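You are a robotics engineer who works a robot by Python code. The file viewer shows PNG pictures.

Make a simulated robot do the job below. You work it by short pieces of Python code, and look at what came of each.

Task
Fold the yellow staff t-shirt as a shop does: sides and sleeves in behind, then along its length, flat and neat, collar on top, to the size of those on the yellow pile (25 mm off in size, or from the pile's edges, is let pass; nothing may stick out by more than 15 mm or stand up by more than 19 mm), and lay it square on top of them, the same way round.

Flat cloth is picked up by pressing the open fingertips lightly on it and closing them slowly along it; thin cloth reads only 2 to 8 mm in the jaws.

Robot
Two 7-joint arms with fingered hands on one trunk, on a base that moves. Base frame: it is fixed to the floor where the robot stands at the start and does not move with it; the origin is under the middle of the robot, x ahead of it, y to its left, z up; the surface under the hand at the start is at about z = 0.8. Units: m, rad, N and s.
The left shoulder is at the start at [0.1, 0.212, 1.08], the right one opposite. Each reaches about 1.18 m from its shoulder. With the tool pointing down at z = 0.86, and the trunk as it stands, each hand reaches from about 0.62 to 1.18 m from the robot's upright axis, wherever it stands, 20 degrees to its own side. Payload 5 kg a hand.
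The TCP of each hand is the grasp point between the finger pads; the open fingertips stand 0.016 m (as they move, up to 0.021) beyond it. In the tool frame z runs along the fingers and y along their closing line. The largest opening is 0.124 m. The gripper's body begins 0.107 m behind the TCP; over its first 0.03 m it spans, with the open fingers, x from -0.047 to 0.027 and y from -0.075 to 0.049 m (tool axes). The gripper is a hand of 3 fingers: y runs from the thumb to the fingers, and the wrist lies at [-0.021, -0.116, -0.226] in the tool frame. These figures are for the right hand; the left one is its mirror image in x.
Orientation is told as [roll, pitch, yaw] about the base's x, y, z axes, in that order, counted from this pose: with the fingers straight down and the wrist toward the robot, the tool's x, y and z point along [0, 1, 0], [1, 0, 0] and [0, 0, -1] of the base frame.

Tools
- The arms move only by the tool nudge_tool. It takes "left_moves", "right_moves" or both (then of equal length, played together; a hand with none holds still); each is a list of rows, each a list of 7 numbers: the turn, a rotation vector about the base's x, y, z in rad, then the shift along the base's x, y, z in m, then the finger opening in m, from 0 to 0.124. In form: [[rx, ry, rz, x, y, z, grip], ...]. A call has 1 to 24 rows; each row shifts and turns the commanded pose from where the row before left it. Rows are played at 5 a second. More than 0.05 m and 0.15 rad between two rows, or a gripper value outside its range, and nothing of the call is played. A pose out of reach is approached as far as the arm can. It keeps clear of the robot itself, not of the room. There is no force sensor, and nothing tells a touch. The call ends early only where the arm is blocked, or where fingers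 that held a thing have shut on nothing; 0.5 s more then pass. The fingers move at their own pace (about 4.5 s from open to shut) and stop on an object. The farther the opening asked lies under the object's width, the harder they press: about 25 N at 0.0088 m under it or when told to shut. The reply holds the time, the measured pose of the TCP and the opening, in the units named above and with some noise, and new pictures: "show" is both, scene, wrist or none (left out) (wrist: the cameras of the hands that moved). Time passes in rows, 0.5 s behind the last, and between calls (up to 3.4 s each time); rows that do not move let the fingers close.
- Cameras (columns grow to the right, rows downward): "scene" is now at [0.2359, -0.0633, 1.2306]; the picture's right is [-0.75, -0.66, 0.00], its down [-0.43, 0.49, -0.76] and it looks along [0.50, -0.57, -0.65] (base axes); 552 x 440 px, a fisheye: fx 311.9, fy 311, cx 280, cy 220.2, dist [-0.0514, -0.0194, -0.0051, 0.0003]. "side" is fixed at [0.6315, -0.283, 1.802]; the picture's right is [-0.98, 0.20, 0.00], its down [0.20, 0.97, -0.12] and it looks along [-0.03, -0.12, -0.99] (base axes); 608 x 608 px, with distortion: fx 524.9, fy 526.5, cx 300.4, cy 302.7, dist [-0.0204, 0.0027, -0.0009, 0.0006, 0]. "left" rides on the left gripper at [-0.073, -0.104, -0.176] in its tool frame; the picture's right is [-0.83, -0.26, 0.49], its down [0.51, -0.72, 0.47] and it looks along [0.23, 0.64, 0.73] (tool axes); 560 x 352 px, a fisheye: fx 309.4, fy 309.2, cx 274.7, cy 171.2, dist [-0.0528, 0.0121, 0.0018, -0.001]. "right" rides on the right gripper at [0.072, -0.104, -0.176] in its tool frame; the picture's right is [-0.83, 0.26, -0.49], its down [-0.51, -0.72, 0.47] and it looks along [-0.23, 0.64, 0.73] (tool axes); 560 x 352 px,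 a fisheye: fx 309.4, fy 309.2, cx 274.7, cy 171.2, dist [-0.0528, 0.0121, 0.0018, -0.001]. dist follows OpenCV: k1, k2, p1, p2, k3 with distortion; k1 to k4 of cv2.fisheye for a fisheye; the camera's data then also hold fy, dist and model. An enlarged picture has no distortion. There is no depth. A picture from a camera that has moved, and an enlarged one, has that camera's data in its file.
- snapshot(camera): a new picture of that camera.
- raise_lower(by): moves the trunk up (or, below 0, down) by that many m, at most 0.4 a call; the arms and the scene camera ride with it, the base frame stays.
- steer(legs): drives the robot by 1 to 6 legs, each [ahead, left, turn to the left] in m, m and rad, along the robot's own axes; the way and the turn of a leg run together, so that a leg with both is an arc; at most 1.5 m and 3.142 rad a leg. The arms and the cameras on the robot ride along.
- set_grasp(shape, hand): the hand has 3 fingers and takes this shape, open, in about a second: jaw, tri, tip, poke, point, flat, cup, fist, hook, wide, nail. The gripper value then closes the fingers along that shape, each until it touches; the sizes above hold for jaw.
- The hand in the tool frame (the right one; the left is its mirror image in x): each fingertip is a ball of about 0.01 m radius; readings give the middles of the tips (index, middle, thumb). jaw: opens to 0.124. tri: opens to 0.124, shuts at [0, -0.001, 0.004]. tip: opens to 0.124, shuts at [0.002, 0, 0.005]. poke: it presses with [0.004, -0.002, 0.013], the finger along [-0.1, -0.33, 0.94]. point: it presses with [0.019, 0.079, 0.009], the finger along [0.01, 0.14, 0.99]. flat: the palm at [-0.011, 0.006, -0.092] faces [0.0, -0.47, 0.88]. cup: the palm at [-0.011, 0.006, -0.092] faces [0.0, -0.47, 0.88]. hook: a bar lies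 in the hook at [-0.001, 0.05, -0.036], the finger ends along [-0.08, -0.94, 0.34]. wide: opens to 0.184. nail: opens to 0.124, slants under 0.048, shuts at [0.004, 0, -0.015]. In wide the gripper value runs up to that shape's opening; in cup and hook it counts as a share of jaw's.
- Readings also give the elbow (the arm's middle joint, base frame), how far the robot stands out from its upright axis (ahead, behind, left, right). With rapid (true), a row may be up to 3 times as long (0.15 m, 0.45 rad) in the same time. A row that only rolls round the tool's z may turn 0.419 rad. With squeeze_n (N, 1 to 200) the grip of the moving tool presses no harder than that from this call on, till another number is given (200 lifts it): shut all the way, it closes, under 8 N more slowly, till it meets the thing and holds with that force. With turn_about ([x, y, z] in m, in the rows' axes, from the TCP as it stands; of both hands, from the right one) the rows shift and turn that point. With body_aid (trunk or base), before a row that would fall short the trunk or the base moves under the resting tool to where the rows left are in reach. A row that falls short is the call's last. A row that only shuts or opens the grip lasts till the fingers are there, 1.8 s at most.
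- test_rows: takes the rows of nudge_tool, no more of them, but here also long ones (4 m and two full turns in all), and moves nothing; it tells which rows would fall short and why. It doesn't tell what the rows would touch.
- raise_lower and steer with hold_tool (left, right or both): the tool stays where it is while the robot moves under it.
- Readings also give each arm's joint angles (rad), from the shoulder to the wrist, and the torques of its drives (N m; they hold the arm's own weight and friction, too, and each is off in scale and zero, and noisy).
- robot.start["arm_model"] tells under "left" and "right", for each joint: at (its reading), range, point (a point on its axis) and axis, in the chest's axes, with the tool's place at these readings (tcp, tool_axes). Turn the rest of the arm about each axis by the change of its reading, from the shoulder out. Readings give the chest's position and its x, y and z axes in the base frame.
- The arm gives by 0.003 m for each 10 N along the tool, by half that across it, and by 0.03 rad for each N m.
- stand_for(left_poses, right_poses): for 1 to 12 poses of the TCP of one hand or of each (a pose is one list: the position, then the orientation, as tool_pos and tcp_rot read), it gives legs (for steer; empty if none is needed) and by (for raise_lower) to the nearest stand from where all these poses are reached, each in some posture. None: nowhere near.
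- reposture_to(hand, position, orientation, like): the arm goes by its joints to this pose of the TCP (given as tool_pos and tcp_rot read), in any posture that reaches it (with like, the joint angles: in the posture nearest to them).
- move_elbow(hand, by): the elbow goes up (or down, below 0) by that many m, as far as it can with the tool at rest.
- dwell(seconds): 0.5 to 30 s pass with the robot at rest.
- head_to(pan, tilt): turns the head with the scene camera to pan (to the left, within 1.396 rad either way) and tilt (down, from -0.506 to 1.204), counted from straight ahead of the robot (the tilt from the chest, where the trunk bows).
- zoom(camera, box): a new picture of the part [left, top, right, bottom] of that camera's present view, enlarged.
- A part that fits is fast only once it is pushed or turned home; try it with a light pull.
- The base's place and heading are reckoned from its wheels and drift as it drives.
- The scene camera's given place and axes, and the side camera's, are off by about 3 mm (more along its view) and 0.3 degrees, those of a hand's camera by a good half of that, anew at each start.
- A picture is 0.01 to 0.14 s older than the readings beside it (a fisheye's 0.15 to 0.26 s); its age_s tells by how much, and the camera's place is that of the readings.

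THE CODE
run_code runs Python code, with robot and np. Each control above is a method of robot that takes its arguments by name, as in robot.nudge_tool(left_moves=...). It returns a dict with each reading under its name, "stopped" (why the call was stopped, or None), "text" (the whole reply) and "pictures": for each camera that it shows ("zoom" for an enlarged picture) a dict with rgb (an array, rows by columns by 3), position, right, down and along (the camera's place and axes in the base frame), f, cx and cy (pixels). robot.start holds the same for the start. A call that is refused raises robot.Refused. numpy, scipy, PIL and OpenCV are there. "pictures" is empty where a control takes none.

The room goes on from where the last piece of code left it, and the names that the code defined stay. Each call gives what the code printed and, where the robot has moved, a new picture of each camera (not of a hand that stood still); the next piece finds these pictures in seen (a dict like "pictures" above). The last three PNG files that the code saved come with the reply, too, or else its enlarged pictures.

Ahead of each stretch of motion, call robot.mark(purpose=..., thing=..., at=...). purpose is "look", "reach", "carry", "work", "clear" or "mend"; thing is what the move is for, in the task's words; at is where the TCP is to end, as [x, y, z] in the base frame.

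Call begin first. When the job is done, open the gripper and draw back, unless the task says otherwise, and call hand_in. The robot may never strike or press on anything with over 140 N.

Request:
begin()

```text
The code runs in /workdir/runs/start0.
clock: 0.0
left_tool_pos: [0.7769, -0.0775, 1.0134]
left_tcp_rot: [-0.004, -0.002, -0.003]
left_width: 0.1236
left_shape: jaw
left_fingertips: [[-0.0088, 0.0704, 0.0043], [0.016, 0.0719, 0.0054], [0.0001, -0.0713, 0.002]]
left_joint angles: [2.236, 0.374, -1.265, 1.765, 1.018, -1.714, 1.26]
left_joint torques: [42.27, 0.81, 18.54, -2.35, -0.96, 0.55, -0.06]
left_elbow: [0.5579, 0.3538, 1.1042]
right_tool_pos: [0.4484, -0.6692, 1.0629]
right_tcp_rot: [0.0, -0.01, 0.0]
right_width: 0.1236
right_shape: jaw
right_fingertips: [[0.0089, 0.0711, 0.0031], [-0.016, 0.0717, 0.0054], [0.0008, -0.0721, 0.002]]
right_joint angles: [-0.047, 1.211, 1.468, 1.967, 1.539, -1.705, 0.04]
right_joint torques: [2.25, 31.81, 15.02, 1.94, 0.3, 1.58, -0.11]
right_elbow: [0.018, -0.6721, 0.9729]
trunk travel left (down, up): [-0.268, 0.295]
robot x, y, heading: [0.0024, 0.0024, 0.001]
stands out: [0.87, 0.3, 0.44, 0.77]
chest position: [0.0843, -0.0002, 1.0918]
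chest axes: [[0.804, 0.0001, -0.5946], [-0.0001, 1.0, 0.0], [0.5946, 0.0001, 0.804]]
head pan, tilt: [-0.846, 0.71]
at 0 s; pictures: scene, right, left, side
```

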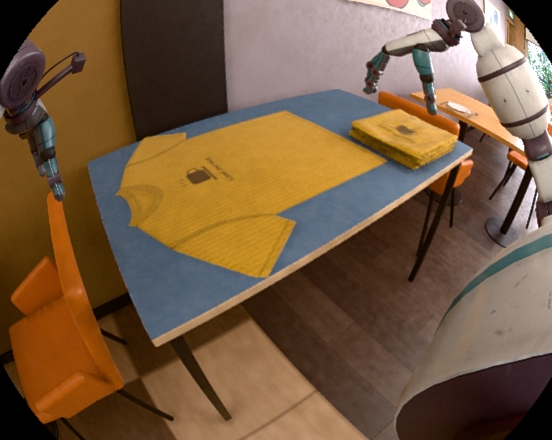

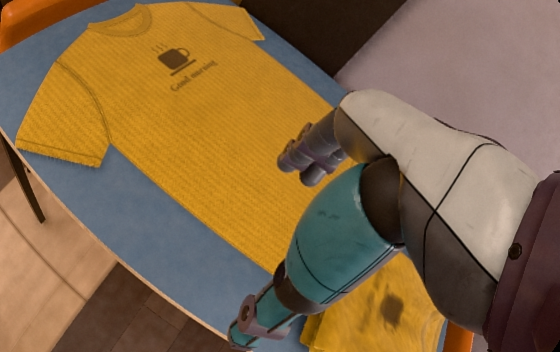

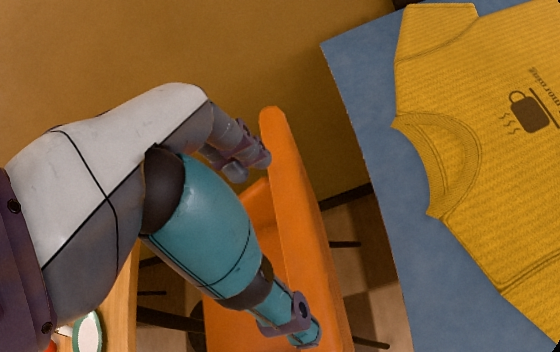

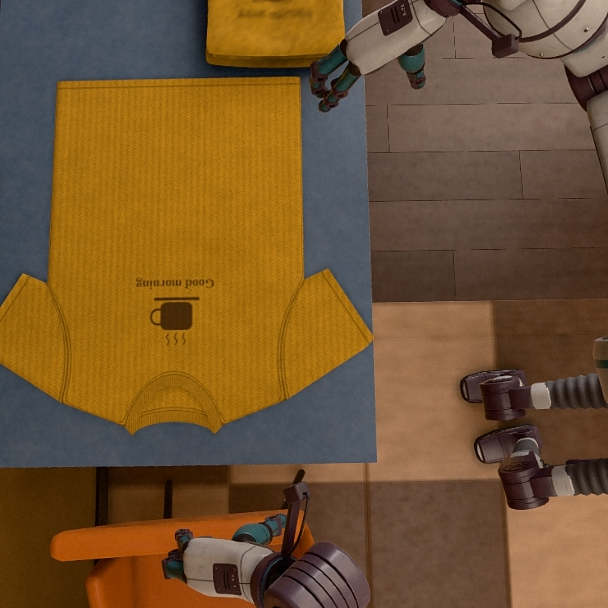

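```python
import json
s=robot.start
for k,v in s.items():
    if k not in('pictures','text'): print(k, v)
for k,p in s['pictures'].items():
    print(k,{a:(b if a!='rgb' else b.shape) for a,b in p.items()})
print([a for a in dir(robot) if not a.startswith('_')])
```

```text
stopped None
clock 0.0
left_tool_pos [0.7769, -0.0775, 1.0134]
left_tcp_rot [-0.004, -0.002, -0.003]
left_width 0.1236
left_shape jaw
left_fingertips [[-0.0088, 0.0704, 0.0043], [0.016, 0.0719, 0.0054], [0.0001, -0.0713, 0.002]]
left_joint angles [2.236, 0.374, -1.265, 1.765, 1.018, -1.714, 1.26]
left_joint torques [42.27, 0.81, 18.54, -2.35, -0.96, 0.55, -0.06]
left_elbow [0.5579, 0.3538, 1.1042]
right_tool_pos [0.4484, -0.6692, 1.0629]
right_tcp_rot [0.0, -0.01, 0.0]
right_width 0.1236
right_shape jaw
right_fingertips [[0.0089, 0.0711, 0.0031], [-0.016, 0.0717, 0.0054], [0.0008, -0.0721, 0.002]]
right_joint angles [-0.047, 1.211, 1.468, 1.967, 1.539, -1.705, 0.04]
right_joint torques [2.25, 31.81, 15.02, 1.94, 0.3, 1.58, -0.11]
right_elbow [0.018, -0.6721, 0.9729]
trunk travel left (down, up) [-0.268, 0.295]
robot x, y, heading [0.0024, 0.0024, 0.001]
stands out [0.87, 0.3, 0.44, 0.77]
chest position [0.0843, -0.0002, 1.0918]
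chest axes [[0.804, 0.0001, -0.5946], [-0.0001, 1.0, 0.0], [0.5946, 0.0001, 0.804]]
head pan, tilt [-0.846, 0.71]
arm_model {'left': {'at': [2.23629, 0.37263, -1.26606, 1.76418, 1.017, -1.71339, 1.2596], 'range': [[-1.15192, 2.96706], [-0.40143, 2.56563], [-2.56563, 2.56563], [0.03491, 2.51327], [-2.86234, 2.86234], [-2.00713, 2.00713], [-3.00197, 3.00197]], 'point': [[0.02, 0.1279, 0.0], [0.02, 0.2117, 0.0], [0.1251, 0.264, 0.0825], [0.3736, 0.354, 0.2913], [0.3924, 0.2276, 0.3615], [0.376, -0.0552, 0.4611], [0.4288, -0.0554, 0.4455]], 'axis': [[0.0, -1.0, 0.0], [-0.6174, 0.0, 0.7866], [-0.7326, -0.3641, -0.575], [0.6749, -0.2794, -0.6829], [0.0544, 0.9419, -0.3315], [-0.2709, -0.3057, -0.9128], [-0.9591, 0.0042, 0.2832]], 'slides': [False, False, False, False, False, False, False], 'tcp': [0.6032, -0.0776, 0.3489], 'tool_axes': [[0.0041, 1.0, -0.0007], [0.8033, -0.0029, 0.5955], [0.5955, -0.003, -0.8034]]}, 'right': {'at': [-0.04765, 1.21178, 1.468, 1.96751, 1.54008, -1.70588, 0.04067], 'range': [[-1.15192, 2.96706], [-0.40143, 2.56563], [-2.56563, 2.56563], [0.03491, 2.51327], [-2.86234, 2.86234], [-2.00713, 2.00713], [-3.00197, 3.00197]], 'point': [[0.02, -0.128, 0.0], [0.02, -0.2117, 0.0], [0.0176, -0.3461, -0.0504], [0.0173, -0.6722, -0.1347], [0.0388, -0.7025, 0.0063], [0.0815, -0.6907, 0.3033], [0.1344, -0.6907, 0.2882]], 'axis': [[0.0, -1.0, 0.0], [-0.9989, 0.0, 0.0477], [-0.0167, -0.9362, -0.3509], [-0.989, -0.0361, 0.1434], [0.142, 0.0394, 0.9891], [0.0109, -0.9992, 0.0382], [0.9616, 0.0, -0.2743]], 'slides': [False, False, False, False, False, False, False], 'tcp': [0.3098, -0.6693, 0.1932], 'tool_axes': [[0.0002, 1.0, 0.0008], [0.7978, -0.0007, 0.6029], [0.6029, 0.0005, -0.7978]]}}
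scene {'position': array([ 0.2359, -0.0633,  1.2306]), 'right': array([-0.7485, -0.6632,  0.    ]), 'down': array([-0.4322,  0.4878, -0.7585]), 'along': array([ 0.503 , -0.5677, -0.6517]), 'f': 311.9, 'cx': 280.0, 'cy': 220.2, 'fy': 311.0, 'dist': array([-0.0514, -0.0194, -0.0051,  0.0003]), 'model': 'fisheye', 'age_s': 0.197, 'rgb': (440, 552, 3)}
right {'position': array([ 0.342 , -0.5965,  1.2381]), 'right': array([ 0.2557, -0.8304,  0.495 ]), 'down': array([-0.7174, -0.5062, -0.4786]), 'along': array([ 0.648 , -0.2328, -0.7252]), 'f': 309.4, 'cx': 274.7, 'cy': 171.2, 'fy': 309.2, 'dist': array([-0.0528,  0.0121,  0.0018, -0.001 ]), 'model': 'fisheye', 'age_s': 0.189, 'rgb': (352, 560, 3)}
left {'position': array([ 0.6719, -0.1487,  1.1899]), 'right': array([-0.2643, -0.831 , -0.4895]), 'down': array([-0.7193,  0.508 , -0.474 ]), 'along': array([ 0.6424,  0.2268, -0.732 ]), 'f': 309.4, 'cx': 274.7, 'cy': 171.2, 'fy': 309.2, 'dist': array([-0.0528,  0.0121,  0.0018, -0.001 ]), 'model': 'fisheye', 'age_s': 0.19, 'rgb': (352, 560, 3)}
side {'position': array([ 0.6315, -0.283 ,  1.802 ]), 'right': array([-0.9794,  0.202 ,  0.    ]), 'down': array([ 0.2005,  0.9718, -0.1244]), 'along': array([-0.0251, -0.1218, -0.9922]), 'f': 524.9, 'cx': 300.4, 'cy': 302.7, 'fy': 526.5, 'dist': array([-0.0204,  0.0027, -0.0009,  0.0006,  0.    ]), 'model': 'radial', 'age_s': 0.044, 'rgb': (608, 608, 3)}
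['Refused', 'start']
at 0 s; pictures: none, as the robot has not moved
```

```python
import cv2
from PIL import Image
from scipy.spatial.transform import Rotation as R
from scipy.optimize import least_squares
np.set_printoptions(precision=4,suppress=True)
def ray(p,uv):
    uv=np.atleast_2d(np.array(uv,float))
    K=np.array([[p['f'],0,p['cx']],[0,p.get('fy',p['f']),p['cy']],[0,0,1]])
    m=p.get('model')
    if m=='fisheye':
        n=cv2.fisheye.undistortPoints(uv.reshape(-1,1,2),K,np.array(p['dist'],float)).reshape(-1,2)
    elif p.get('dist') is not None and len(p['dist'])>0:
        n=cv2.undistortPoints(uv.reshape(-1,1,2),K,np.array(p['dist'],float)).reshape(-1,2)
    else:
        n=np.c_[(uv[:,0]-K[0,2])/K[0,0],(uv[:,1]-K[1,2])/K[1,1]]
    d=n[:,:1]*np.array(p['right'])+n[:,1:]*np.array(p['down'])+np.array(p['along'])
    return d/np.linalg.norm(d,axis=1,keepdims=True)
def onz(p,uv,z):
    d=ray(p,uv);o=np.array(p['position'])
    return o+d*((z-o[2])/d[:,2:3])
def proj(p,X):
    X=np.atleast_2d(np.array(X,float))-np.array(p['position'])
    c=np.c_[X@np.array(p['right']),X@np.array(p['down']),X@np.array(p['along'])]
    x=c[:,0]/c[:,2];y=c[:,1]/c[:,2]
    m=p.get('model');D=p.get('dist')
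    if m=='fisheye':
        rr=np.hypot(c[:,0],c[:,1]);th=np.arctan2(rr,c[:,2])
        td=th*(1+D[0]*th**2+D[1]*th**4+D[2]*th**6+D[3]*th**8)
        x=c[:,0]/np.maximum(rr,1e-9)*td;y=c[:,1]/np.maximum(rr,1e-9)*td
    elif D is not None and len(D)>0:
        r2=x*x+y*y;k=1+D[0]*r2+D[1]*r2*r2+D[4]*r2**3
        x,y=x*k+2*D[2]*x*y+D[3]*(r2+2*x*x),y*k+D[2]*(r2+2*y*y)+2*D[3]*x*y
    return np.c_[x*p['f']+p['cx'],y*p.get('fy',p['f'])+p['cy']]
def tri(obs):
    A=np.zeros((3,3));b=np.zeros(3)
    for p,uv in obs:
        d=ray(p,uv)[0];M=np.eye(3)-np.outer(d,d);A+=M;b+=M@np.array(p['position'])
    X=np.linalg.solve(A,b)
    return X,[np.round(proj(p,X)[0]-np.array(uv),1) for p,uv in obs]
def ortho(p,z,x0,x1,y0,y1,res=0.001,grid=0.05):
    # picture: up=+x , left=+y
    xs=np.arange(x1,x0,-res);ys=np.arange(y1,y0,-res)
    X,Y=np.meshgrid(xs,ys,indexing='ij')
    uv=proj(p,np.c_[X.ravel(),Y.ravel(),np.full(X.size,z)]).reshape(X.shape+(2,)).astype(np.float32)
    im=cv2.remap(np.ascontiguousarray(p['rgb']),uv[...,0],uv[...,1],cv2.INTER_CUBIC)
    if grid:
        ov=im.copy()
        for gx in np.arange(np.ceil(x0/grid)*grid,x1,grid):
            r=int(round((x1-gx)/res));cv2.line(ov,(0,r),(im.shape[1],r),(255,255,255),1)
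        for gy in np.arange(np.ceil(y0/grid)*grid,y1,grid):
            c=int(round((y1-gy)/res));cv2.line(ov,(c,0),(c,im.shape[0]),(255,255,255),1)
        im=cv2.addWeighted(ov,0.25,im,0.75,0)
        for gx in np.arange(np.ceil(x0/grid)*grid,x1,grid):
            r=int(round((x1-gx)/res));cv2.putText(im,'%.2f'%gx,(2,r-2),0,0.38,(255,255,255),1)
        for gy in np.arange(np.ceil(y0/grid)*grid,y1,grid):
            c=int(round((y1-gy)/res));cv2.putText(im,'%.2f'%gy,(c+1,11),0,0.36,(255,255,255),1)
    return im
def save(im,n): Image.fromarray(im).save(n)
P0=s['pictures']
for k in P0: save(cv2.resize(P0[k]['rgb'],None,fx=2,fy=2,interpolation=cv2.INTER_CUBIC),k+'0.png')
z1=robot.zoom(camera='scene',box=[330,80,490,200])['pictures']['zoom']
z2=robot.zoom(camera='side',box=[180,0,380,120])['pictures']['zoom']
print({a:(b if a!='rgb' else b.shape) for a,b in z1.items()})
save(z1['rgb'],'z1.png');save(z2['rgb'],'z2.png')
save(ortho(P0['side'],0.8,0.4,1.35,-1.2,0.1,0.00125),'o.png')
```

```text
{'position': array([ 0.2359, -0.0633,  1.2306]), 'right': array([-0.7485, -0.6632,  0.    ]), 'down': array([-0.4322,  0.4878, -0.7585]), 'along': array([ 0.503 , -0.5677, -0.6517]), 'f': 700.4, 'cx': -113.8, 'cy': 521.6, 'age_s': 0.197, 'rgb': (552, 552, 3)}
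at 0 s; pictures: z1.png, z2.png, o.png
```

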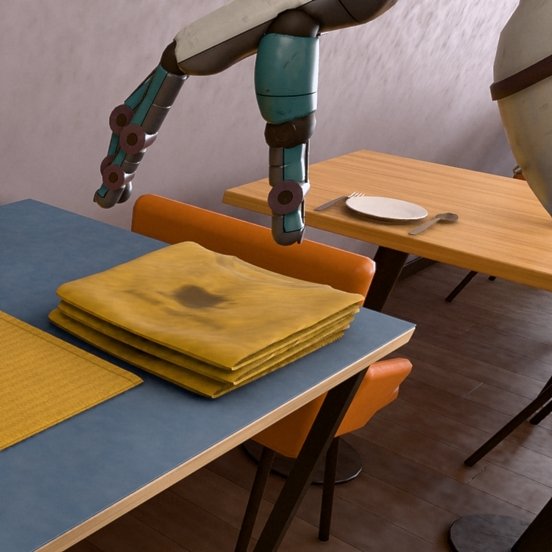

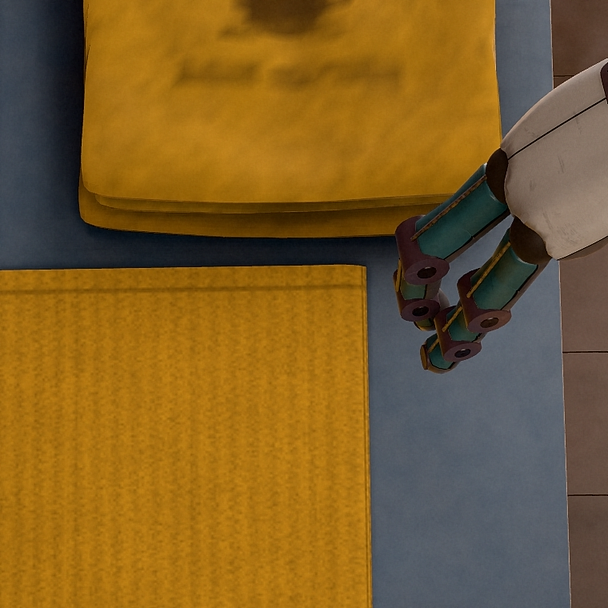

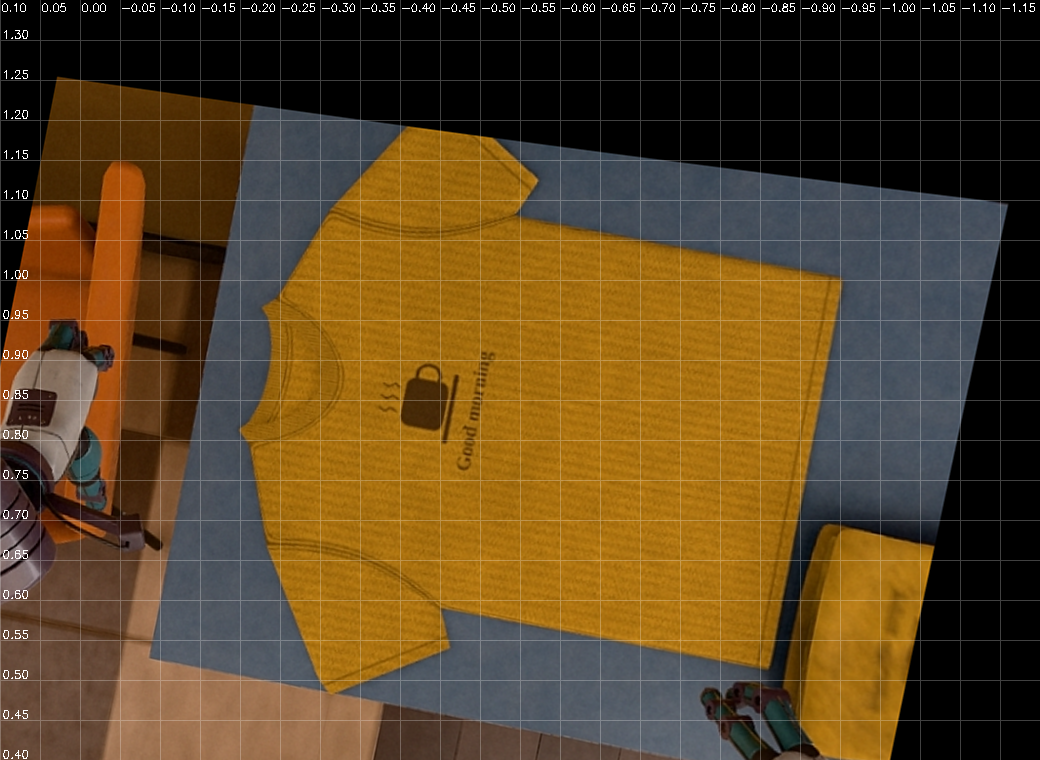

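```python
import os, sys
print(os.cpu_count(), sys.version)
def zm(cam,box,name=None):
    p=robot.zoom(camera=cam,box=[int(b) for b in box])['pictures']['zoom']
    if name: save(p['rgb'],name)
    return p
za=zm('scene',[345,100,475,180],'za.png')
zb=zm('right',[290,240,490,352],'zb.png')
zc=zm('scene',[70,80,330,350],'zc.png')
```

```text
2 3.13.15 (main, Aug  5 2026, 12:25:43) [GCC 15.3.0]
at 0 s; pictures: za.png, zb.png, zc.png
```

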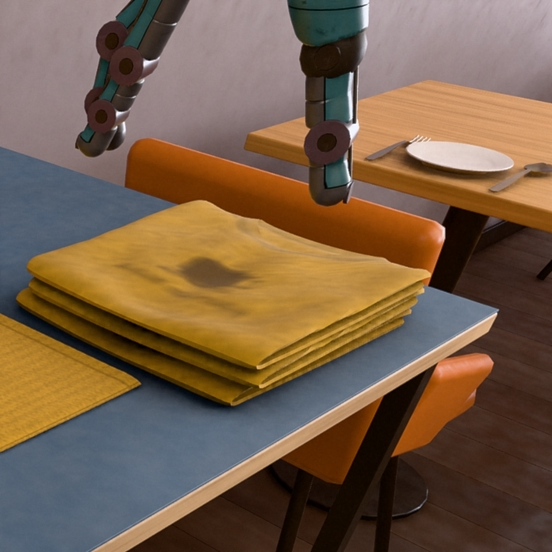

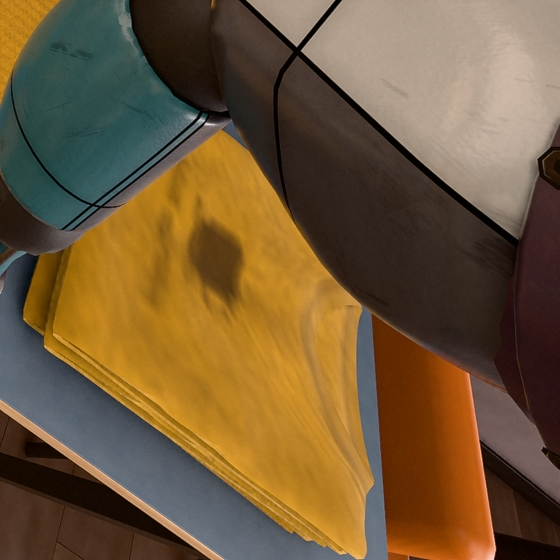

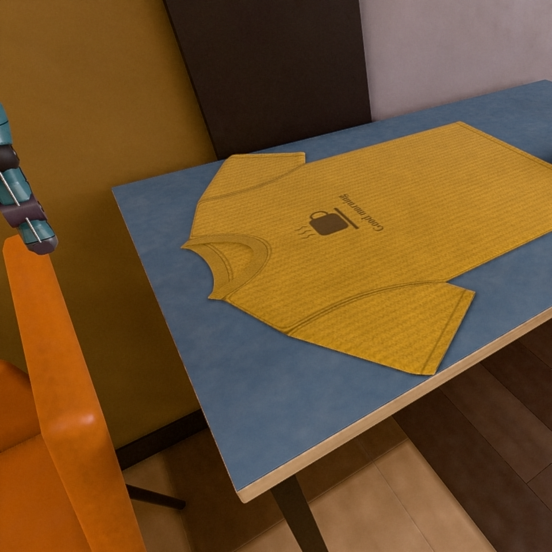

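```python
S=P0['side']
pts={'tcorner':((238,492),(377.5,462)),'slvA':((433,375),(372.5,338.5)),'slvB':((475,291),(327.5,268.5)),
     'hemfar':((460,121),(57.5,81)),'colnear':((208,298),(215,433.5)),'colfar':((181,246),(133,434)),'farslvB':((305,151.5),(23,273))}
for k,(a,b) in pts.items():
    print(k,tri([(zc,a),(S,b)]))
print('hemnear',tri([(za,(141,383)),(z2,(365,265))]))
print('pile top near-front',tri([(za,(27,266)),(z2,(84,188))]))
print('pile bot near-front',tri([(za,(16,297)),(z2,(80,217))]))
print('pile top near-front2',tri([(za,(258,367)),(zb,(53,335))]))
print('pile top far2',tri([(za,(431,273)),(zb,(363,557))]))
```

```text
tcorner (array([ 0.5262, -0.0825,  0.7955]), [array([ 2.6, -1. ]), array([-0.1,  1.3])])
slvA (array([ 0.4847, -0.3106,  0.7933]), [array([ 0.5, -0.1]), array([-0.2,  0.3])])
slvB (array([ 0.5417, -0.4603,  0.798 ]), [array([ 0.6, -0.1]), array([-0.2,  0.4])])
hemfar (array([ 1.0034, -0.9591,  0.7922]), [array([-0.5,  0.1]), array([ 0.3, -0.6])])
colnear (array([ 0.8128, -0.1958,  0.801 ]), [array([ 1.4, -0.3]), array([-0.2,  1. ])])
colfar (array([ 0.9623, -0.2259,  0.8047]), [array([ 1.1, -0.2]), array([-0.2,  0.9])])
farslvB (array([ 1.1228, -0.5711,  0.8031]), [array([-0., -0.]), array([-0.,  0.])])
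hemnear (array([ 0.5129, -0.8643,  0.7913]), [array([ 0.6, -0.1]), array([-0.5,  0.5])])
pile top near-front (array([ 0.6861, -0.9267,  0.8394]), [array([-0.6,  0.1]), array([ 0.6, -0.9])])
pile bot near-front (array([ 0.6952, -0.932 ,  0.8006]), [array([ 0., -0.]), array([-0., -0.])])
pile top near-front2 (array([ 0.4272, -0.885 ,  0.8323]), [array([-5.5, -1.8]), array([-0.5,  7.7])])
pile top far2 (array([ 0.3705, -1.233 ,  0.8237]), [array([-5.5, -0.2]), array([2.9, 8.7])])
at 0 s; pictures: none, as the robot has not moved
```

```python
ZT=0.795
# table edges
a=onz(S,[(377.5,462),(365.5,60),(0,467.5),(372,300)],ZT);print(a)
print(onz(za,[(498,311),(90,552),(430,286),(0,148),(125,187)],ZT))
print(onz(zc,[(238,492),(111,187),(546,80),(551,305)],ZT))
```

```text
[[ 0.5255 -0.0847  0.795 ]
 [ 0.3734 -0.8713  0.795 ]
 [ 1.2217 -0.2157  0.795 ]
 [ 0.4693 -0.3838  0.795 ]]
[[ 0.2934 -1.2576  0.795 ]
 [ 0.4249 -0.5973  0.795 ]
 [ 0.366  -1.2792  0.795 ]
 [ 1.0077 -1.3947  0.795 ]
 [ 0.7787 -1.3574  0.795 ]]
[[ 0.5274 -0.0803  0.795 ]
 [ 1.2867 -0.2268  0.795 ]
 [ 1.0226 -1.3997  0.795 ]
 [ 0.4448 -0.5101  0.795 ]]
at 0 s; pictures: none, as the robot has not moved
```

```python
TH=-0.191;C0=np.array([0.526,-0.084,0])
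RT=R.from_euler('z',TH).as_matrix()
def T2B(X): return np.array(X,float)@RT.T+C0
def B2T(X): return (np.array(X,float)-C0)@RT
def orthoT(p,z,x0,x1,y0,y1,res=0.001,grid=0.05):
    q=dict(p);q['position']=B2T(p['position'])
    for k in('right','down','along'): q[k]=np.array(p[k])@RT
    return ortho(q,z,x0,x1,y0,y1,res,grid)
save(orthoT(S,ZT+0.003,-0.08,0.82,-1.1,0.05,0.001),'o.png')
save(np.hstack([orthoT(za,0.838,-0.05,0.4,-1.25,-0.75,0.0008),orthoT(zb,0.838,-0.05,0.4,-1.25,-0.75,0.0008)]),'o2.png')
save(orthoT(P0['right'],ZT+0.003,-0.08,0.82,-1.25,0.05,0.001),'o3.png')
```

```text
at 0 s; pictures: o.png, o2.png, o3.png
```

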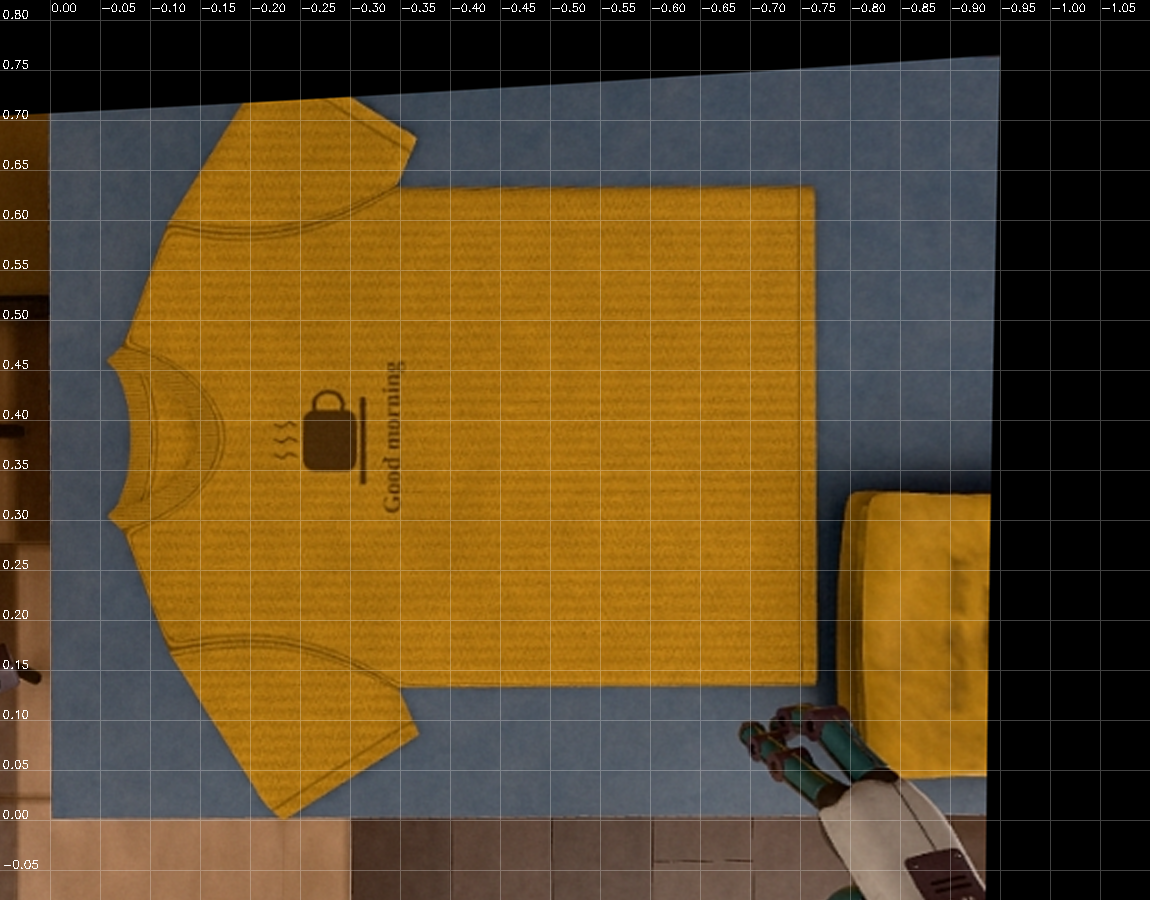

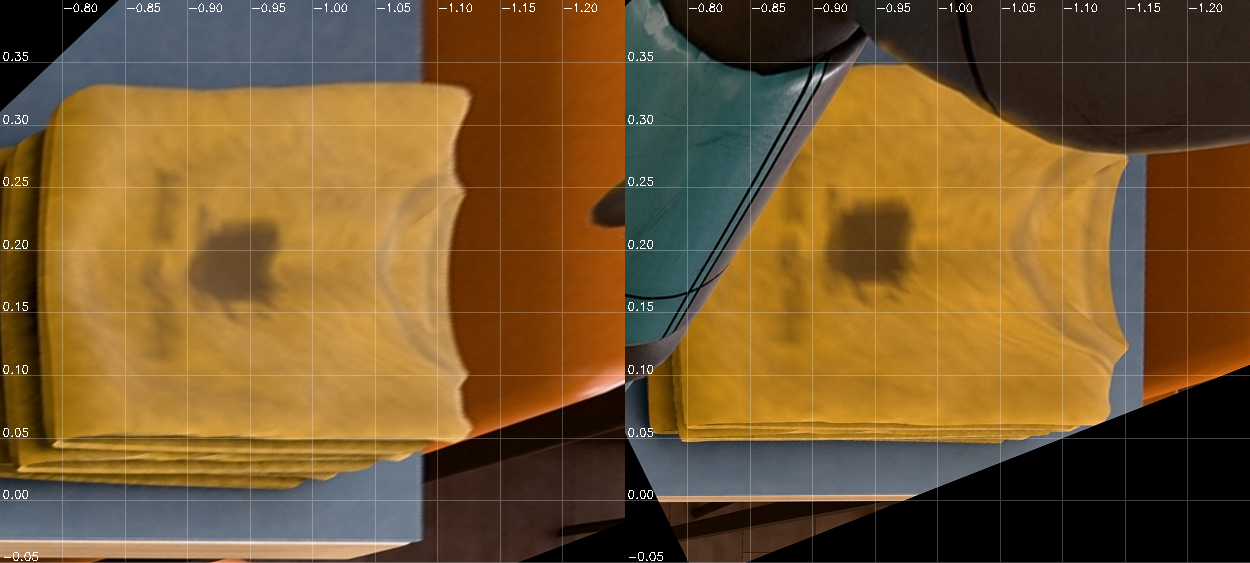

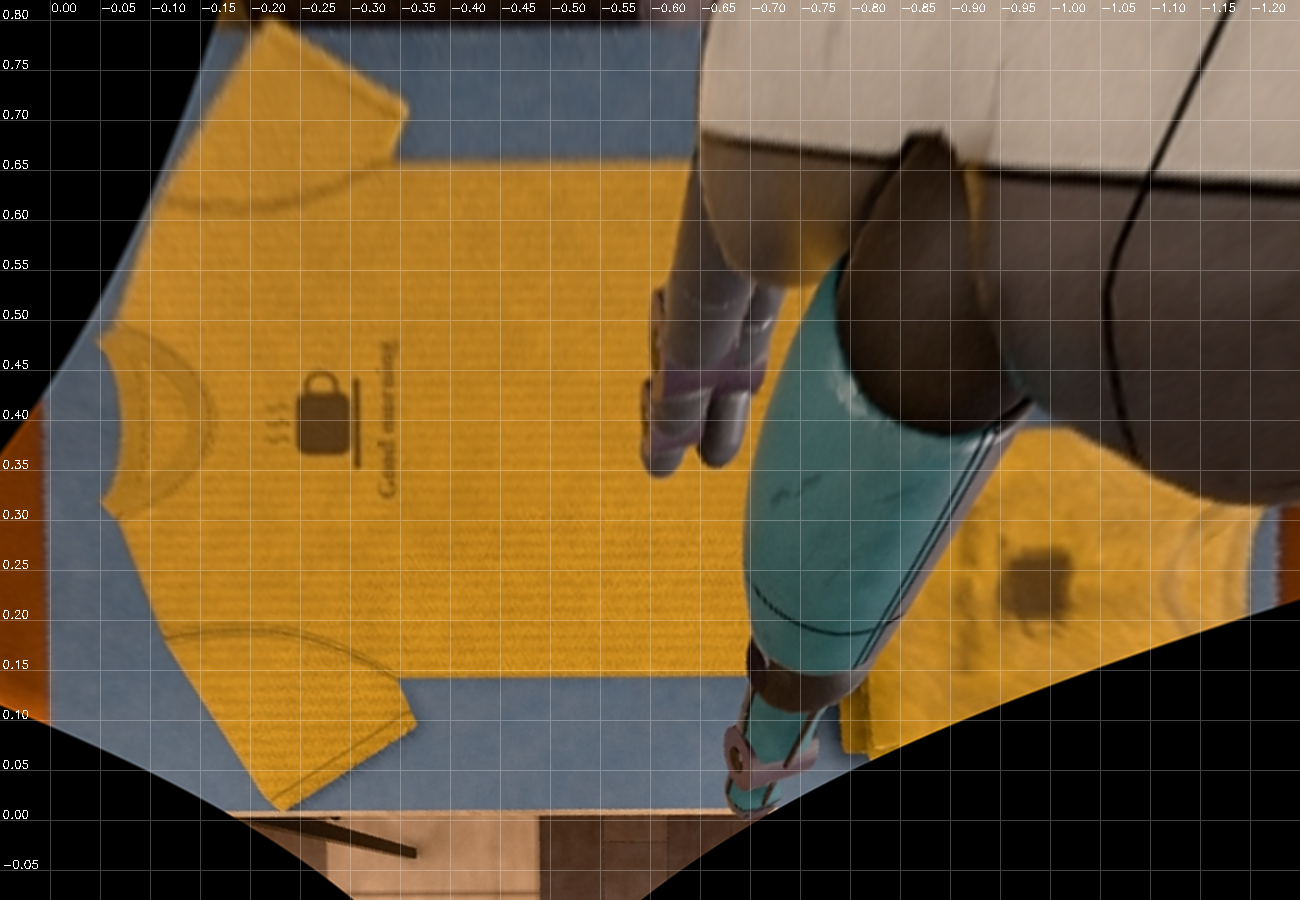

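```python
zd=zm('scene',[235,205,310,285],'zd.png')
ze=zm('left',[380,95,500,235],'ze.png')
zf=zm('scene',[400,120,470,175],'zf.png')
```

```text
at 0 s; pictures: zd.png, ze.png, zf.png
```

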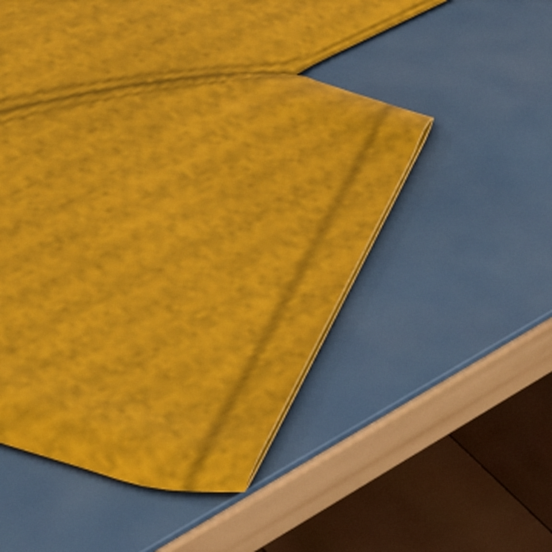

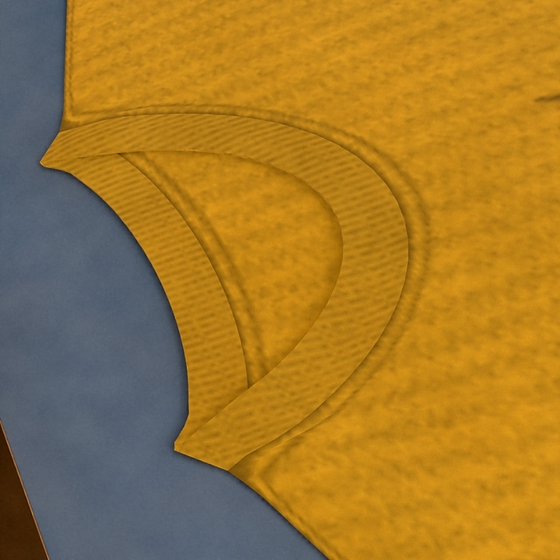

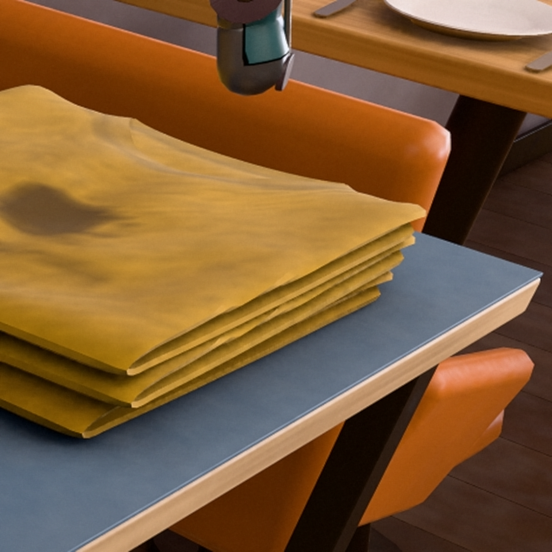

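```python
AM=s['arm_model']
R0=np.array([[0,1,0],[1,0,0],[0,0,-1.]]).T   # columns: tool x,y,z in base
def rodr(a,t):
    K=np.array([[0,-a[2],a[1]],[a[2],0,-a[0]],[-a[1],a[0],0]]);return np.eye(3)+np.sin(t)*K+(1-np.cos(t))*K@K
ARM={}
for h in AM:
    m=AM[h];ax=np.array(m['axis']);ax/=np.linalg.norm(ax,axis=1,keepdims=True)
    U,_,V=np.linalg.svd(np.array(m['tool_axes']).T)
    ARM[h]=dict(q0=np.array(m['at']),ax=ax,pt=np.array(m['point']),tcp=np.array(m['tcp']),R=U@V,lo=np.array(m['range'])[:,0],hi=np.array(m['range'])[:,1])
def fk(h,q,ch):
    A=ARM[h];Rm=ch[1].copy();t=ch[0].copy();P=[];W=[]
    for i in range(7):
        P.append(Rm@A['pt'][i]+t);W.append(Rm@A['ax'][i])
        Ri=rodr(A['ax'][i],q[i]-A['q0'][i]);t=t+Rm@(A['pt'][i]-Ri@A['pt'][i]);Rm=Rm@Ri
    return Rm@A['tcp']+t,Rm@A['R'],np.array(P),np.array(W)
def chest(r): return (np.array(r['chest position']),np.array(r['chest axes']).T)
for h in ARM:
    p,Rm,P,W=fk(h,s[h+'_joint angles'],chest(s));print(p,s[h+'_tool_pos'],P[[1,3,5]])
def ik(h,p,Rt,ch,q0,it=60,wmid=0.05):
    A=ARM[h];q=np.array(q0,float);mid=(A['lo']+A['hi'])/2;rg=(A['hi']-A['lo'])/2
    for k in range(it):
        pp,Rm,P,W=fk(h,q,ch)
        e=np.r_[p-pp,0.3*R.from_matrix(Rt@Rm.T).as_rotvec()]
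        J=np.r_[np.cross(W,pp-P).T,0.3*W.T]
        Ji=J.T@np.linalg.inv(J@J.T+1e-4*np.eye(6))
        g=-((q-mid)/rg)**5*wmid*4*(k<it-8)
        dq=Ji@e+(np.eye(7)-Ji@J)@g
        dq*=min(1,0.3/max(np.abs(dq).max(),1e-9))
        q=np.clip(q+dq,A['lo']+0.02,A['hi']-0.02)
    pp,Rm,P,W=fk(h,q,ch)
    e=np.r_[p-pp,0.3*R.from_matrix(Rt@Rm.T).as_rotvec()]
    return q,np.linalg.norm(e),P
print('robot in T',B2T([0,0,0]))
print('feet',onz(S,[(461,388),(475,447)],0.05))
X,e=tri([(P0['scene'],(51,193)),(S,(52,545))]);print('chair top far end',B2T(X),e)
X,e=tri([(P0['left'],(270,108)),(S,(52,540))]);print('chair top far end',B2T(X),e)
X,e=tri([(za,(441,230)),(zb,(490,555))]);print('chair2 top near end',B2T(X),e)
print(robot.stand_for(left_poses=[list(T2B([0.522,-0.125,0.81]))+[0,0,TH],list(T2B([0.62,-0.1,1.36]))+[0,-0.3,TH],list(T2B([0.1,-0.1,0.82]))+[0,-0.8,TH]],
  right_poses=[list(T2B([0.522,-0.74,0.81]))+[0,0,TH],list(T2B([0.62,-0.72,1.36]))+[0,-0.3,TH],list(T2B([0.1,-0.72,0.82]))+[0,-0.8,TH]])['text'])
import shutil;print([ (c,shutil.which(c)) for c in('gcc','cc','clang','tcc')])
```

```text
[ 0.7766 -0.077   1.0139] [0.7769, -0.0775, 1.0134] [[ 0.1004  0.2115  1.0799]
 [ 0.5577  0.3545  1.1038]
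 [ 0.6608 -0.0545  1.2393]]
[ 0.4483 -0.6701  1.063 ] [0.4484, -0.6692, 1.0629] [[ 0.1004 -0.2119  1.0799]
 [ 0.018  -0.6723  0.9729]
 [ 0.3299 -0.6913  1.287 ]]
robot in T [-0.5324 -0.0174  0.    ]
feet [[ 0.1248 -0.1133  0.05  ]
 [ 0.1249  0.0808  0.05  ]]
chair top far end [0.5875 0.1378 0.8316] [array([ 1.8, -0.5]), array([-0.4,  4.2])]
chair top far end [0.5869 0.1237 0.8326] [array([ 0.9, -0.3]), array([0. , 1.1])]
chair2 top near end [ 0.1624 -1.4282  0.7802] [array([-6. , -0.2]), array([4. , 9.1])]
legs: [[0.225, -0.3, 0.0]]
by: 0.2
[('gcc', None), ('cc', None), ('clang', None), ('tcc', None)]
at 0 s; pictures: scene, side
```

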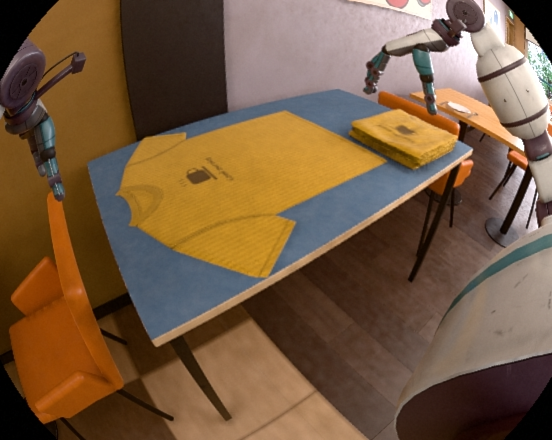

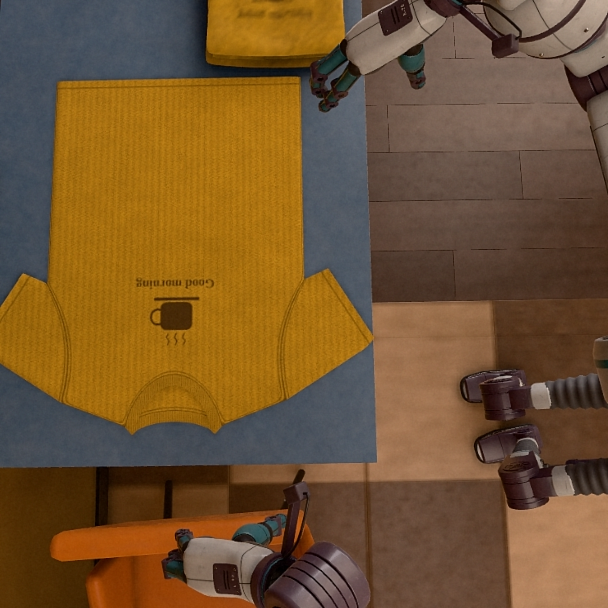

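```python
d2r=np.pi/180
def ori(yaw,tilt,roll=0):  # table frame yaw; tilt>0: fingers point toward tool +y (away from wrist side); degrees
    return RT@R.from_euler('z',yaw*d2r).as_matrix()@R.from_euler('x',roll*d2r).as_matrix()@R.from_euler('y',-tilt*d2r).as_matrix()@R0
def chest_for(a,b,hd,by):
    f=1-by/0.295*0.9;pit=36.5*d2r*f
    Rz=RT@R.from_euler('z',hd*d2r).as_matrix()
    return (T2B([a,b,0])+Rz@np.array([0.084*f,0,1.092+by]),Rz@R.from_euler('y',pit).as_matrix())
def interp(keys,n=4):
    out=[]
    for k0,k1 in zip(keys[:-1],keys[1:]):
        for t in np.arange(n)/n: out.append(np.array(k0)*(1-t)+np.array(k1)*t)
    return out+[np.array(keys[-1])]
ac=0.24
plan={'left':[[.522,-.125,.81,0,0],[.62,-.09,1.36,0,20],[.1,-.09,.82,0,55],[.3,-.2,.95,0,20],[.58,-.25,.81,0,0],[.38,-.25,1.0,0,25],[.17,-.25,.82,0,50],[.3,-.5,1.0,-50,20],
   [.34,-.71,.81,-90,0],[.34,-.36,1.1,-90,20],[.34,-.02,.83,-90,35],[.34,-.37,.81,-90,0],[.29,-.8,1.25,-90,20],[.29,-1.17,1.23,-90,30],[.29,-.8,.86,-90,50]],
 'right':[[.522,-.74,.81,0,0],[.62,-.705,1.36,0,20],[.1,-.705,.82,0,55],[.3,-.7,.95,0,20],[.48,-.7,.81,0,0],[.38,-.7,.92,0,25],[.27,-.7,.82,0,50],[.15,-.7,.95,50,20],
   [.14,-.71,.81,90,0],[.14,-.36,1.1,90,-20],[.14,-.02,.83,90,-35],[.14,-.37,.81,90,0],[.09,-.8,1.25,90,-20],[.09,-1.17,1.23,90,-20],[.09,-.8,.86,90,-45]]}
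def evalplan(plan,stand,verbose=False):
    ch=chest_for(*stand);res={}
    for h in plan:
        q=np.array(s[h+'_joint angles']);o=[]
        for i,k in enumerate(interp(plan[h],2)):
            q,e,P=ik(h,T2B(k[:3]),ori(k[3],k[4]),ch,q,it=30 if i else 100)
            A=ARM[h];mg=np.minimum(q-A['lo'],A['hi']-q)
            if i%2==0:
                o.append((e,mg.min()))
                if verbose: print(h,k,'e%.3f'%e,np.round(q,2),'mg %.2f'%mg.min(),'elb',np.round(B2T(P[3]),2))
        res[h]=np.array(o)
    return res
r_=evalplan(plan,(-0.36,-0.5,0,0.2),True)
```

```text
left [ 0.522 -0.125  0.81   0.     0.   ] e0.000 [ 1.25  0.82 -1.18  1.29  0.9  -0.85  0.56] mg 1.16 elb [-0.01  0.04  1.11]
left [ 0.62 -0.09  1.36  0.   20.  ] e0.000 [ 1.84  0.76 -1.    1.15  1.03 -1.15  0.3 ] mg 0.86 elb [0.06 0.02 1.31]
left [ 0.1  -0.09  0.82  0.   55.  ] e0.000 [ 0.36  1.44 -1.32  2.13 -1.38 -1.3   2.43] mg 0.38 elb [-0.29  0.18  1.19]
left [ 0.3  -0.2   0.95  0.   20.  ] e0.000 [ 0.91  1.23 -0.96  2.24  0.29 -1.02  1.22] mg 0.27 elb [-0.18  0.15  1.15]
left [ 0.58 -0.25  0.81  0.    0.  ] e0.000 [ 1.26  0.57 -1.08  1.14  0.74 -0.95  0.59] mg 0.97 elb [ 0.06 -0.06  1.08]
left [ 0.38 -0.25  1.    0.   25.  ] e0.000 [ 1.03  1.04 -0.94  2.13  0.28 -1.1   1.13] mg 0.38 elb [-0.1   0.11  1.11]
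left [ 0.17 -0.25  0.82  0.   50.  ] e0.000 [ 0.16  1.07 -0.86  2.22 -1.13 -1.04  1.87] mg 0.29 elb [-0.31  0.12  1.03]
left [  0.3  -0.5   1.  -50.   20. ] e0.000 [ 1.36  0.86 -1.29  2.1   0.88 -0.72  0.48] mg 0.41 elb [-0.    0.05  1.15]
left [  0.34  -0.71   0.81 -90.     0.  ] e0.000 [ 1.34  0.2  -1.39  1.29  1.47 -0.97 -0.64] mg 0.60 elb [ 0.12 -0.23  1.07]
left [  0.34  -0.36   1.1  -90.    20.  ] e0.000 [ 1.27  0.81 -0.8   1.65  1.99 -1.3  -0.91] mg 0.70 elb [0.   0.04 1.13]
left [  0.34  -0.02   0.83 -90.    35.  ] e0.000 [ 1.04  0.75 -0.5   0.63  2.07 -1.85 -1.88] mg 0.16 elb [-0.03  0.03  1.05]
left [  0.34  -0.37   0.81 -90.     0.  ] e0.000 [ 1.05  0.67 -0.93  1.52  1.52 -1.25 -1.  ] mg 0.75 elb [-0.01 -0.01  1.03]
left [  0.29  -0.8    1.25 -90.    20.  ] e0.000 [ 1.62  0.14 -1.01  1.53  1.6  -1.13 -0.29] mg 0.54 elb [ 0.16 -0.25  1.21]
left [  0.29  -1.17   1.23 -90.    30.  ] e0.182 [ 1.82 -0.38 -1.26  0.6   1.96 -0.72 -0.7 ] mg 0.02 elb [ 0.12 -0.5   1.3 ]
left [  0.29  -0.8    0.86 -90.    50.  ] e0.000 [ 0.83  0.1  -0.81  1.33  1.88 -0.84 -1.38] mg 0.50 elb [-0.03 -0.27  0.9 ]
right [ 0.522 -0.74   0.81   0.     0.   ] e0.064 [-1.13  2.55  0.72  1.38  1.   -0.47  1.4 ] mg 0.02 elb [ 0.1  -0.96  1.34]
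right [ 0.62  -0.705  1.36   0.    20.   ] e0.009 [-0.76  2.55  1.14  1.28  1.35 -0.84  0.86] mg 0.02 elb [ 0.05 -0.95  1.49]
right [ 0.1   -0.705  0.82   0.    55.   ] e0.295 [-1.13  2.46  0.37  2.39 -1.02 -1.99  2.13] mg 0.02 elb [ 0.07 -1.    1.33]
right [ 0.3  -0.7   0.95  0.   20.  ] e0.000 [-0.91  2.3   0.63  2.27  0.18 -1.09  2.07] mg 0.24 elb [ 0.01 -1.05  1.4 ]
right [ 0.48 -0.7   0.81  0.    0.  ] e0.048 [-1.13  2.55  0.74  1.52  0.85 -0.58  1.57] mg 0.02 elb [ 0.1  -0.96  1.34]
right [ 0.38 -0.7   0.92  0.   25.  ] e0.000 [-1.02  2.38  0.67  2.07  0.06 -1.04  2.14] mg 0.13 elb [ 0.04 -1.03  1.37]
right [ 0.27 -0.7   0.82  0.   50.  ] e0.154 [-1.13  2.55  0.35  2.12 -0.48 -1.83  2.59] mg 0.02 elb [ 0.09 -0.97  1.33]
right [ 0.15 -0.7   0.95 50.   20.  ] e0.000 [-0.57  1.97  0.21  2.36 -0.54 -0.19  1.96] mg 0.15 elb [-0.14 -1.15  1.39]
right [ 0.14 -0.71  0.81 90.    0.  ] e0.000 [-0.93  2.31  0.4   2.04 -0.47  0.28  1.52] mg 0.22 elb [ 0.01 -1.06  1.38]
right [  0.14  -0.36   1.1   90.   -20.  ] e0.160 [-0.77  2.55  1.13  2.03 -1.17  0.83  2.98] mg 0.02 elb [ 0.05 -0.95  1.49]
right [  0.14  -0.02   0.83  90.   -35.  ] e0.659 [-1.13  2.55  1.31  1.8  -1.72  1.31  2.98] mg 0.02 elb [ 0.1  -0.95  1.36]
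right [ 0.14 -0.37  0.81 90.    0.  ] e0.257 [-1.13  2.55  1.13  2.03 -1.93  0.56  2.98] mg 0.02 elb [ 0.1  -0.95  1.35]
right [  0.09  -0.8    1.25  90.   -20.  ] e0.000 [ 0.08  2.13  0.43  2.19 -0.76  1.23  2.27] mg 0.32 elb [-0.23 -1.11  1.54]
right [  0.09  -1.17   1.23  90.   -20.  ] e0.000 [ 0.48  2.08 -0.34  1.66 -0.78  1.49  1.46] mg 0.48 elb [-0.33 -1.13  1.51]
right [  0.09  -0.8    0.86  90.   -45.  ] e0.000 [-0.96  2.3   0.63  2.26 -1.85  1.05  2.98] mg 0.03 elb [ 0.02 -1.05  1.38]
at 0 s; pictures: none, as the robot has not moved
```

```python
def track(h,keys,ch,q,verbose=True,n=5):
    o=[];ks=interp(keys,n)
    for i,k in enumerate(ks):
        q,e,P=ik(h,T2B(k[:3]),ori(*k[3:]),ch,q,it=16)
        A=ARM[h];mg=np.minimum(q-A['lo'],A['hi']-q)
        o.append((e,mg.min()))
        if verbose and i%n==0: print(h[0],k,'e%.3f'%e,np.round(q,2),'mg %.2f'%mg.min(),'elb',np.round(B2T(P[3]),2))
    return np.array(o),q
def startkey(h,stand):
    ch=chest_for(*stand);p,Rm,_,_=fk(h,s[h+'_joint angles'],ch)
    return list(B2T(p))+[stand[2],25]
st=(-0.36,-0.5,0,0.2)
for h in plan: track(h,[startkey(h,st)]+plan[h],chest_for(*st),s[h+'_joint angles'])
```

```text
l [ 0.343  -0.5769  1.4821  0.     25.    ] e0.000 [ 2.3   0.4  -1.36  1.8   1.03 -1.65  1.32] mg 0.36 elb [ 0.09 -0.14  1.51]
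l [ 0.522 -0.125  0.81   0.     0.   ] e0.000 [ 1.44  0.85 -1.51  1.29  0.99 -0.74  0.67] mg 1.06 elb [0.01 0.05 1.16]
l [ 0.62 -0.09  1.36  0.   20.  ] e0.000 [ 1.91  0.79 -1.15  1.15  1.11 -1.1   0.34] mg 0.91 elb [0.05 0.03 1.34]
l [ 0.1  -0.09  0.82  0.   55.  ] e0.000 [ 0.53  1.45 -1.5   2.13 -1.37 -1.32  2.43] mg 0.38 elb [-0.28  0.18  1.2 ]
l [ 0.3  -0.2   0.95  0.   20.  ] e0.000 [ 0.99  1.25 -1.06  2.24  0.28 -1.01  1.26] mg 0.27 elb [-0.17  0.16  1.17]
l [ 0.58 -0.25  0.81  0.    0.  ] e0.000 [ 1.29  0.58 -1.14  1.14  0.77 -0.93  0.61] mg 0.98 elb [ 0.06 -0.05  1.09]
l [ 0.38 -0.25  1.    0.   25.  ] e0.000 [ 1.08  1.05 -1.    2.13  0.28 -1.09  1.16] mg 0.38 elb [-0.1   0.11  1.12]
l [ 0.17 -0.25  0.82  0.   50.  ] e0.000 [ 0.23  1.09 -0.95  2.22 -1.13 -1.08  1.9 ] mg 0.29 elb [-0.29  0.12  1.04]
l [  0.3  -0.5   1.  -50.   20. ] e0.000 [ 1.4   0.87 -1.34  2.1   0.87 -0.7   0.51] mg 0.41 elb [0.   0.05 1.16]
l [  0.34  -0.71   0.81 -90.     0.  ] e0.000 [ 1.37  0.21 -1.43  1.29  1.5  -0.94 -0.63] mg 0.61 elb [ 0.12 -0.22  1.08]
l [  0.34  -0.36   1.1  -90.    20.  ] e0.000 [ 1.3   0.83 -0.83  1.65  2.02 -1.28 -0.92] mg 0.72 elb [0.   0.05 1.14]
l [  0.34  -0.02   0.83 -90.    35.  ] e0.000 [ 1.04  0.76 -0.52  0.63  2.08 -1.84 -1.88] mg 0.16 elb [-0.03  0.03  1.06]
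l [  0.34  -0.37   0.81 -90.     0.  ] e0.000 [ 1.03  0.66 -0.9   1.52  1.5  -1.27 -1.  ] mg 0.73 elb [-0.01 -0.02  1.02]
l [  0.29  -0.8    1.25 -90.    20.  ] e0.000 [ 1.6   0.13 -0.98  1.53  1.58 -1.15 -0.28] mg 0.53 elb [ 0.16 -0.26  1.2 ]
l [  0.29  -1.17   1.23 -90.    30.  ] e0.184 [ 1.81 -0.38 -1.23  0.6   1.92 -0.73 -0.69] mg 0.02 elb [ 0.12 -0.5   1.3 ]
l [  0.29  -0.8    0.86 -90.    50.  ] e0.000 [ 0.85  0.12 -0.85  1.33  1.93 -0.81 -1.39] mg 0.52 elb [-0.02 -0.26  0.91]
r [ 0.0205 -1.1699  1.4032  0.     25.    ] e0.000 [-0.11  1.19  1.52  1.98  1.55 -1.65  0.03] mg 0.36 elb [-0.36 -1.17  1.15]
r [ 0.522 -0.74   0.81   0.     0.   ] e0.064 [-1.13  2.55  0.71  1.38  1.   -0.47  1.4 ] mg 0.02 elb [ 0.1  -0.96  1.34]
r [ 0.62  -0.705  1.36   0.    20.   ] e0.012 [-0.75  2.55  1.12  1.28  1.36 -0.83  0.86] mg 0.02 elb [ 0.05 -0.95  1.5 ]
r [ 0.1   -0.705  0.82   0.    55.   ] e0.290 [-1.13  2.46  0.37  2.38 -1.01 -1.99  2.14] mg 0.02 elb [ 0.07 -1.    1.33]
r [ 0.3  -0.7   0.95  0.   20.  ] e0.000 [-0.9   2.31  0.62  2.27  0.18 -1.09  2.07] mg 0.24 elb [ 0.01 -1.05  1.4 ]
r [ 0.48 -0.7   0.81  0.    0.  ] e0.048 [-1.13  2.55  0.74  1.52  0.85 -0.58  1.57] mg 0.02 elb [ 0.1  -0.96  1.34]
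r [ 0.38 -0.7   0.92  0.   25.  ] e0.000 [-1.03  2.37  0.67  2.07  0.06 -1.04  2.14] mg 0.13 elb [ 0.04 -1.03  1.36]
r [ 0.27 -0.7   0.82  0.   50.  ] e0.154 [-1.13  2.55  0.35  2.12 -0.48 -1.83  2.59] mg 0.02 elb [ 0.09 -0.97  1.33]
r [ 0.15 -0.7   0.95 50.   20.  ] e0.000 [-0.56  1.98  0.2   2.36 -0.61 -0.2   2.03] mg 0.15 elb [-0.14 -1.15  1.4 ]
r [ 0.14 -0.71  0.81 90.    0.  ] e0.000 [-0.93  2.3   0.41  2.04 -0.49  0.28  1.53] mg 0.22 elb [ 0.01 -1.06  1.38]
r [  0.14  -0.36   1.1   90.   -20.  ] e0.155 [-0.8   2.55  1.17  2.03 -1.2   0.87  2.98] mg 0.02 elb [ 0.06 -0.95  1.48]
r [  0.14  -0.02   0.83  90.   -35.  ] e0.659 [-1.13  2.55  1.32  1.81 -1.72  1.31  2.98] mg 0.02 elb [ 0.1  -0.95  1.36]
r [ 0.14 -0.37  0.81 90.    0.  ] e0.257 [-1.13  2.55  1.13  2.03 -1.93  0.56  2.98] mg 0.02 elb [ 0.1  -0.95  1.35]
r [  0.09  -0.8    1.25  90.   -20.  ] e0.000 [ 0.04  2.09  0.49  2.19 -0.8   1.27  2.3 ] mg 0.32 elb [-0.23 -1.12  1.53]
r [  0.09  -1.17   1.23  90.   -20.  ] e0.000 [ 0.5   2.05 -0.32  1.66 -0.81  1.51  1.49] mg 0.49 elb [-0.33 -1.14  1.5 ]
r [  0.09  -0.8    0.86  90.   -45.  ] e0.001 [-0.94  2.32  0.6   2.26 -1.85  1.02  2.98] mg 0.02 elb [ 0.02 -1.05  1.39]
at 0 s; pictures: none, as the robot has not moved
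```

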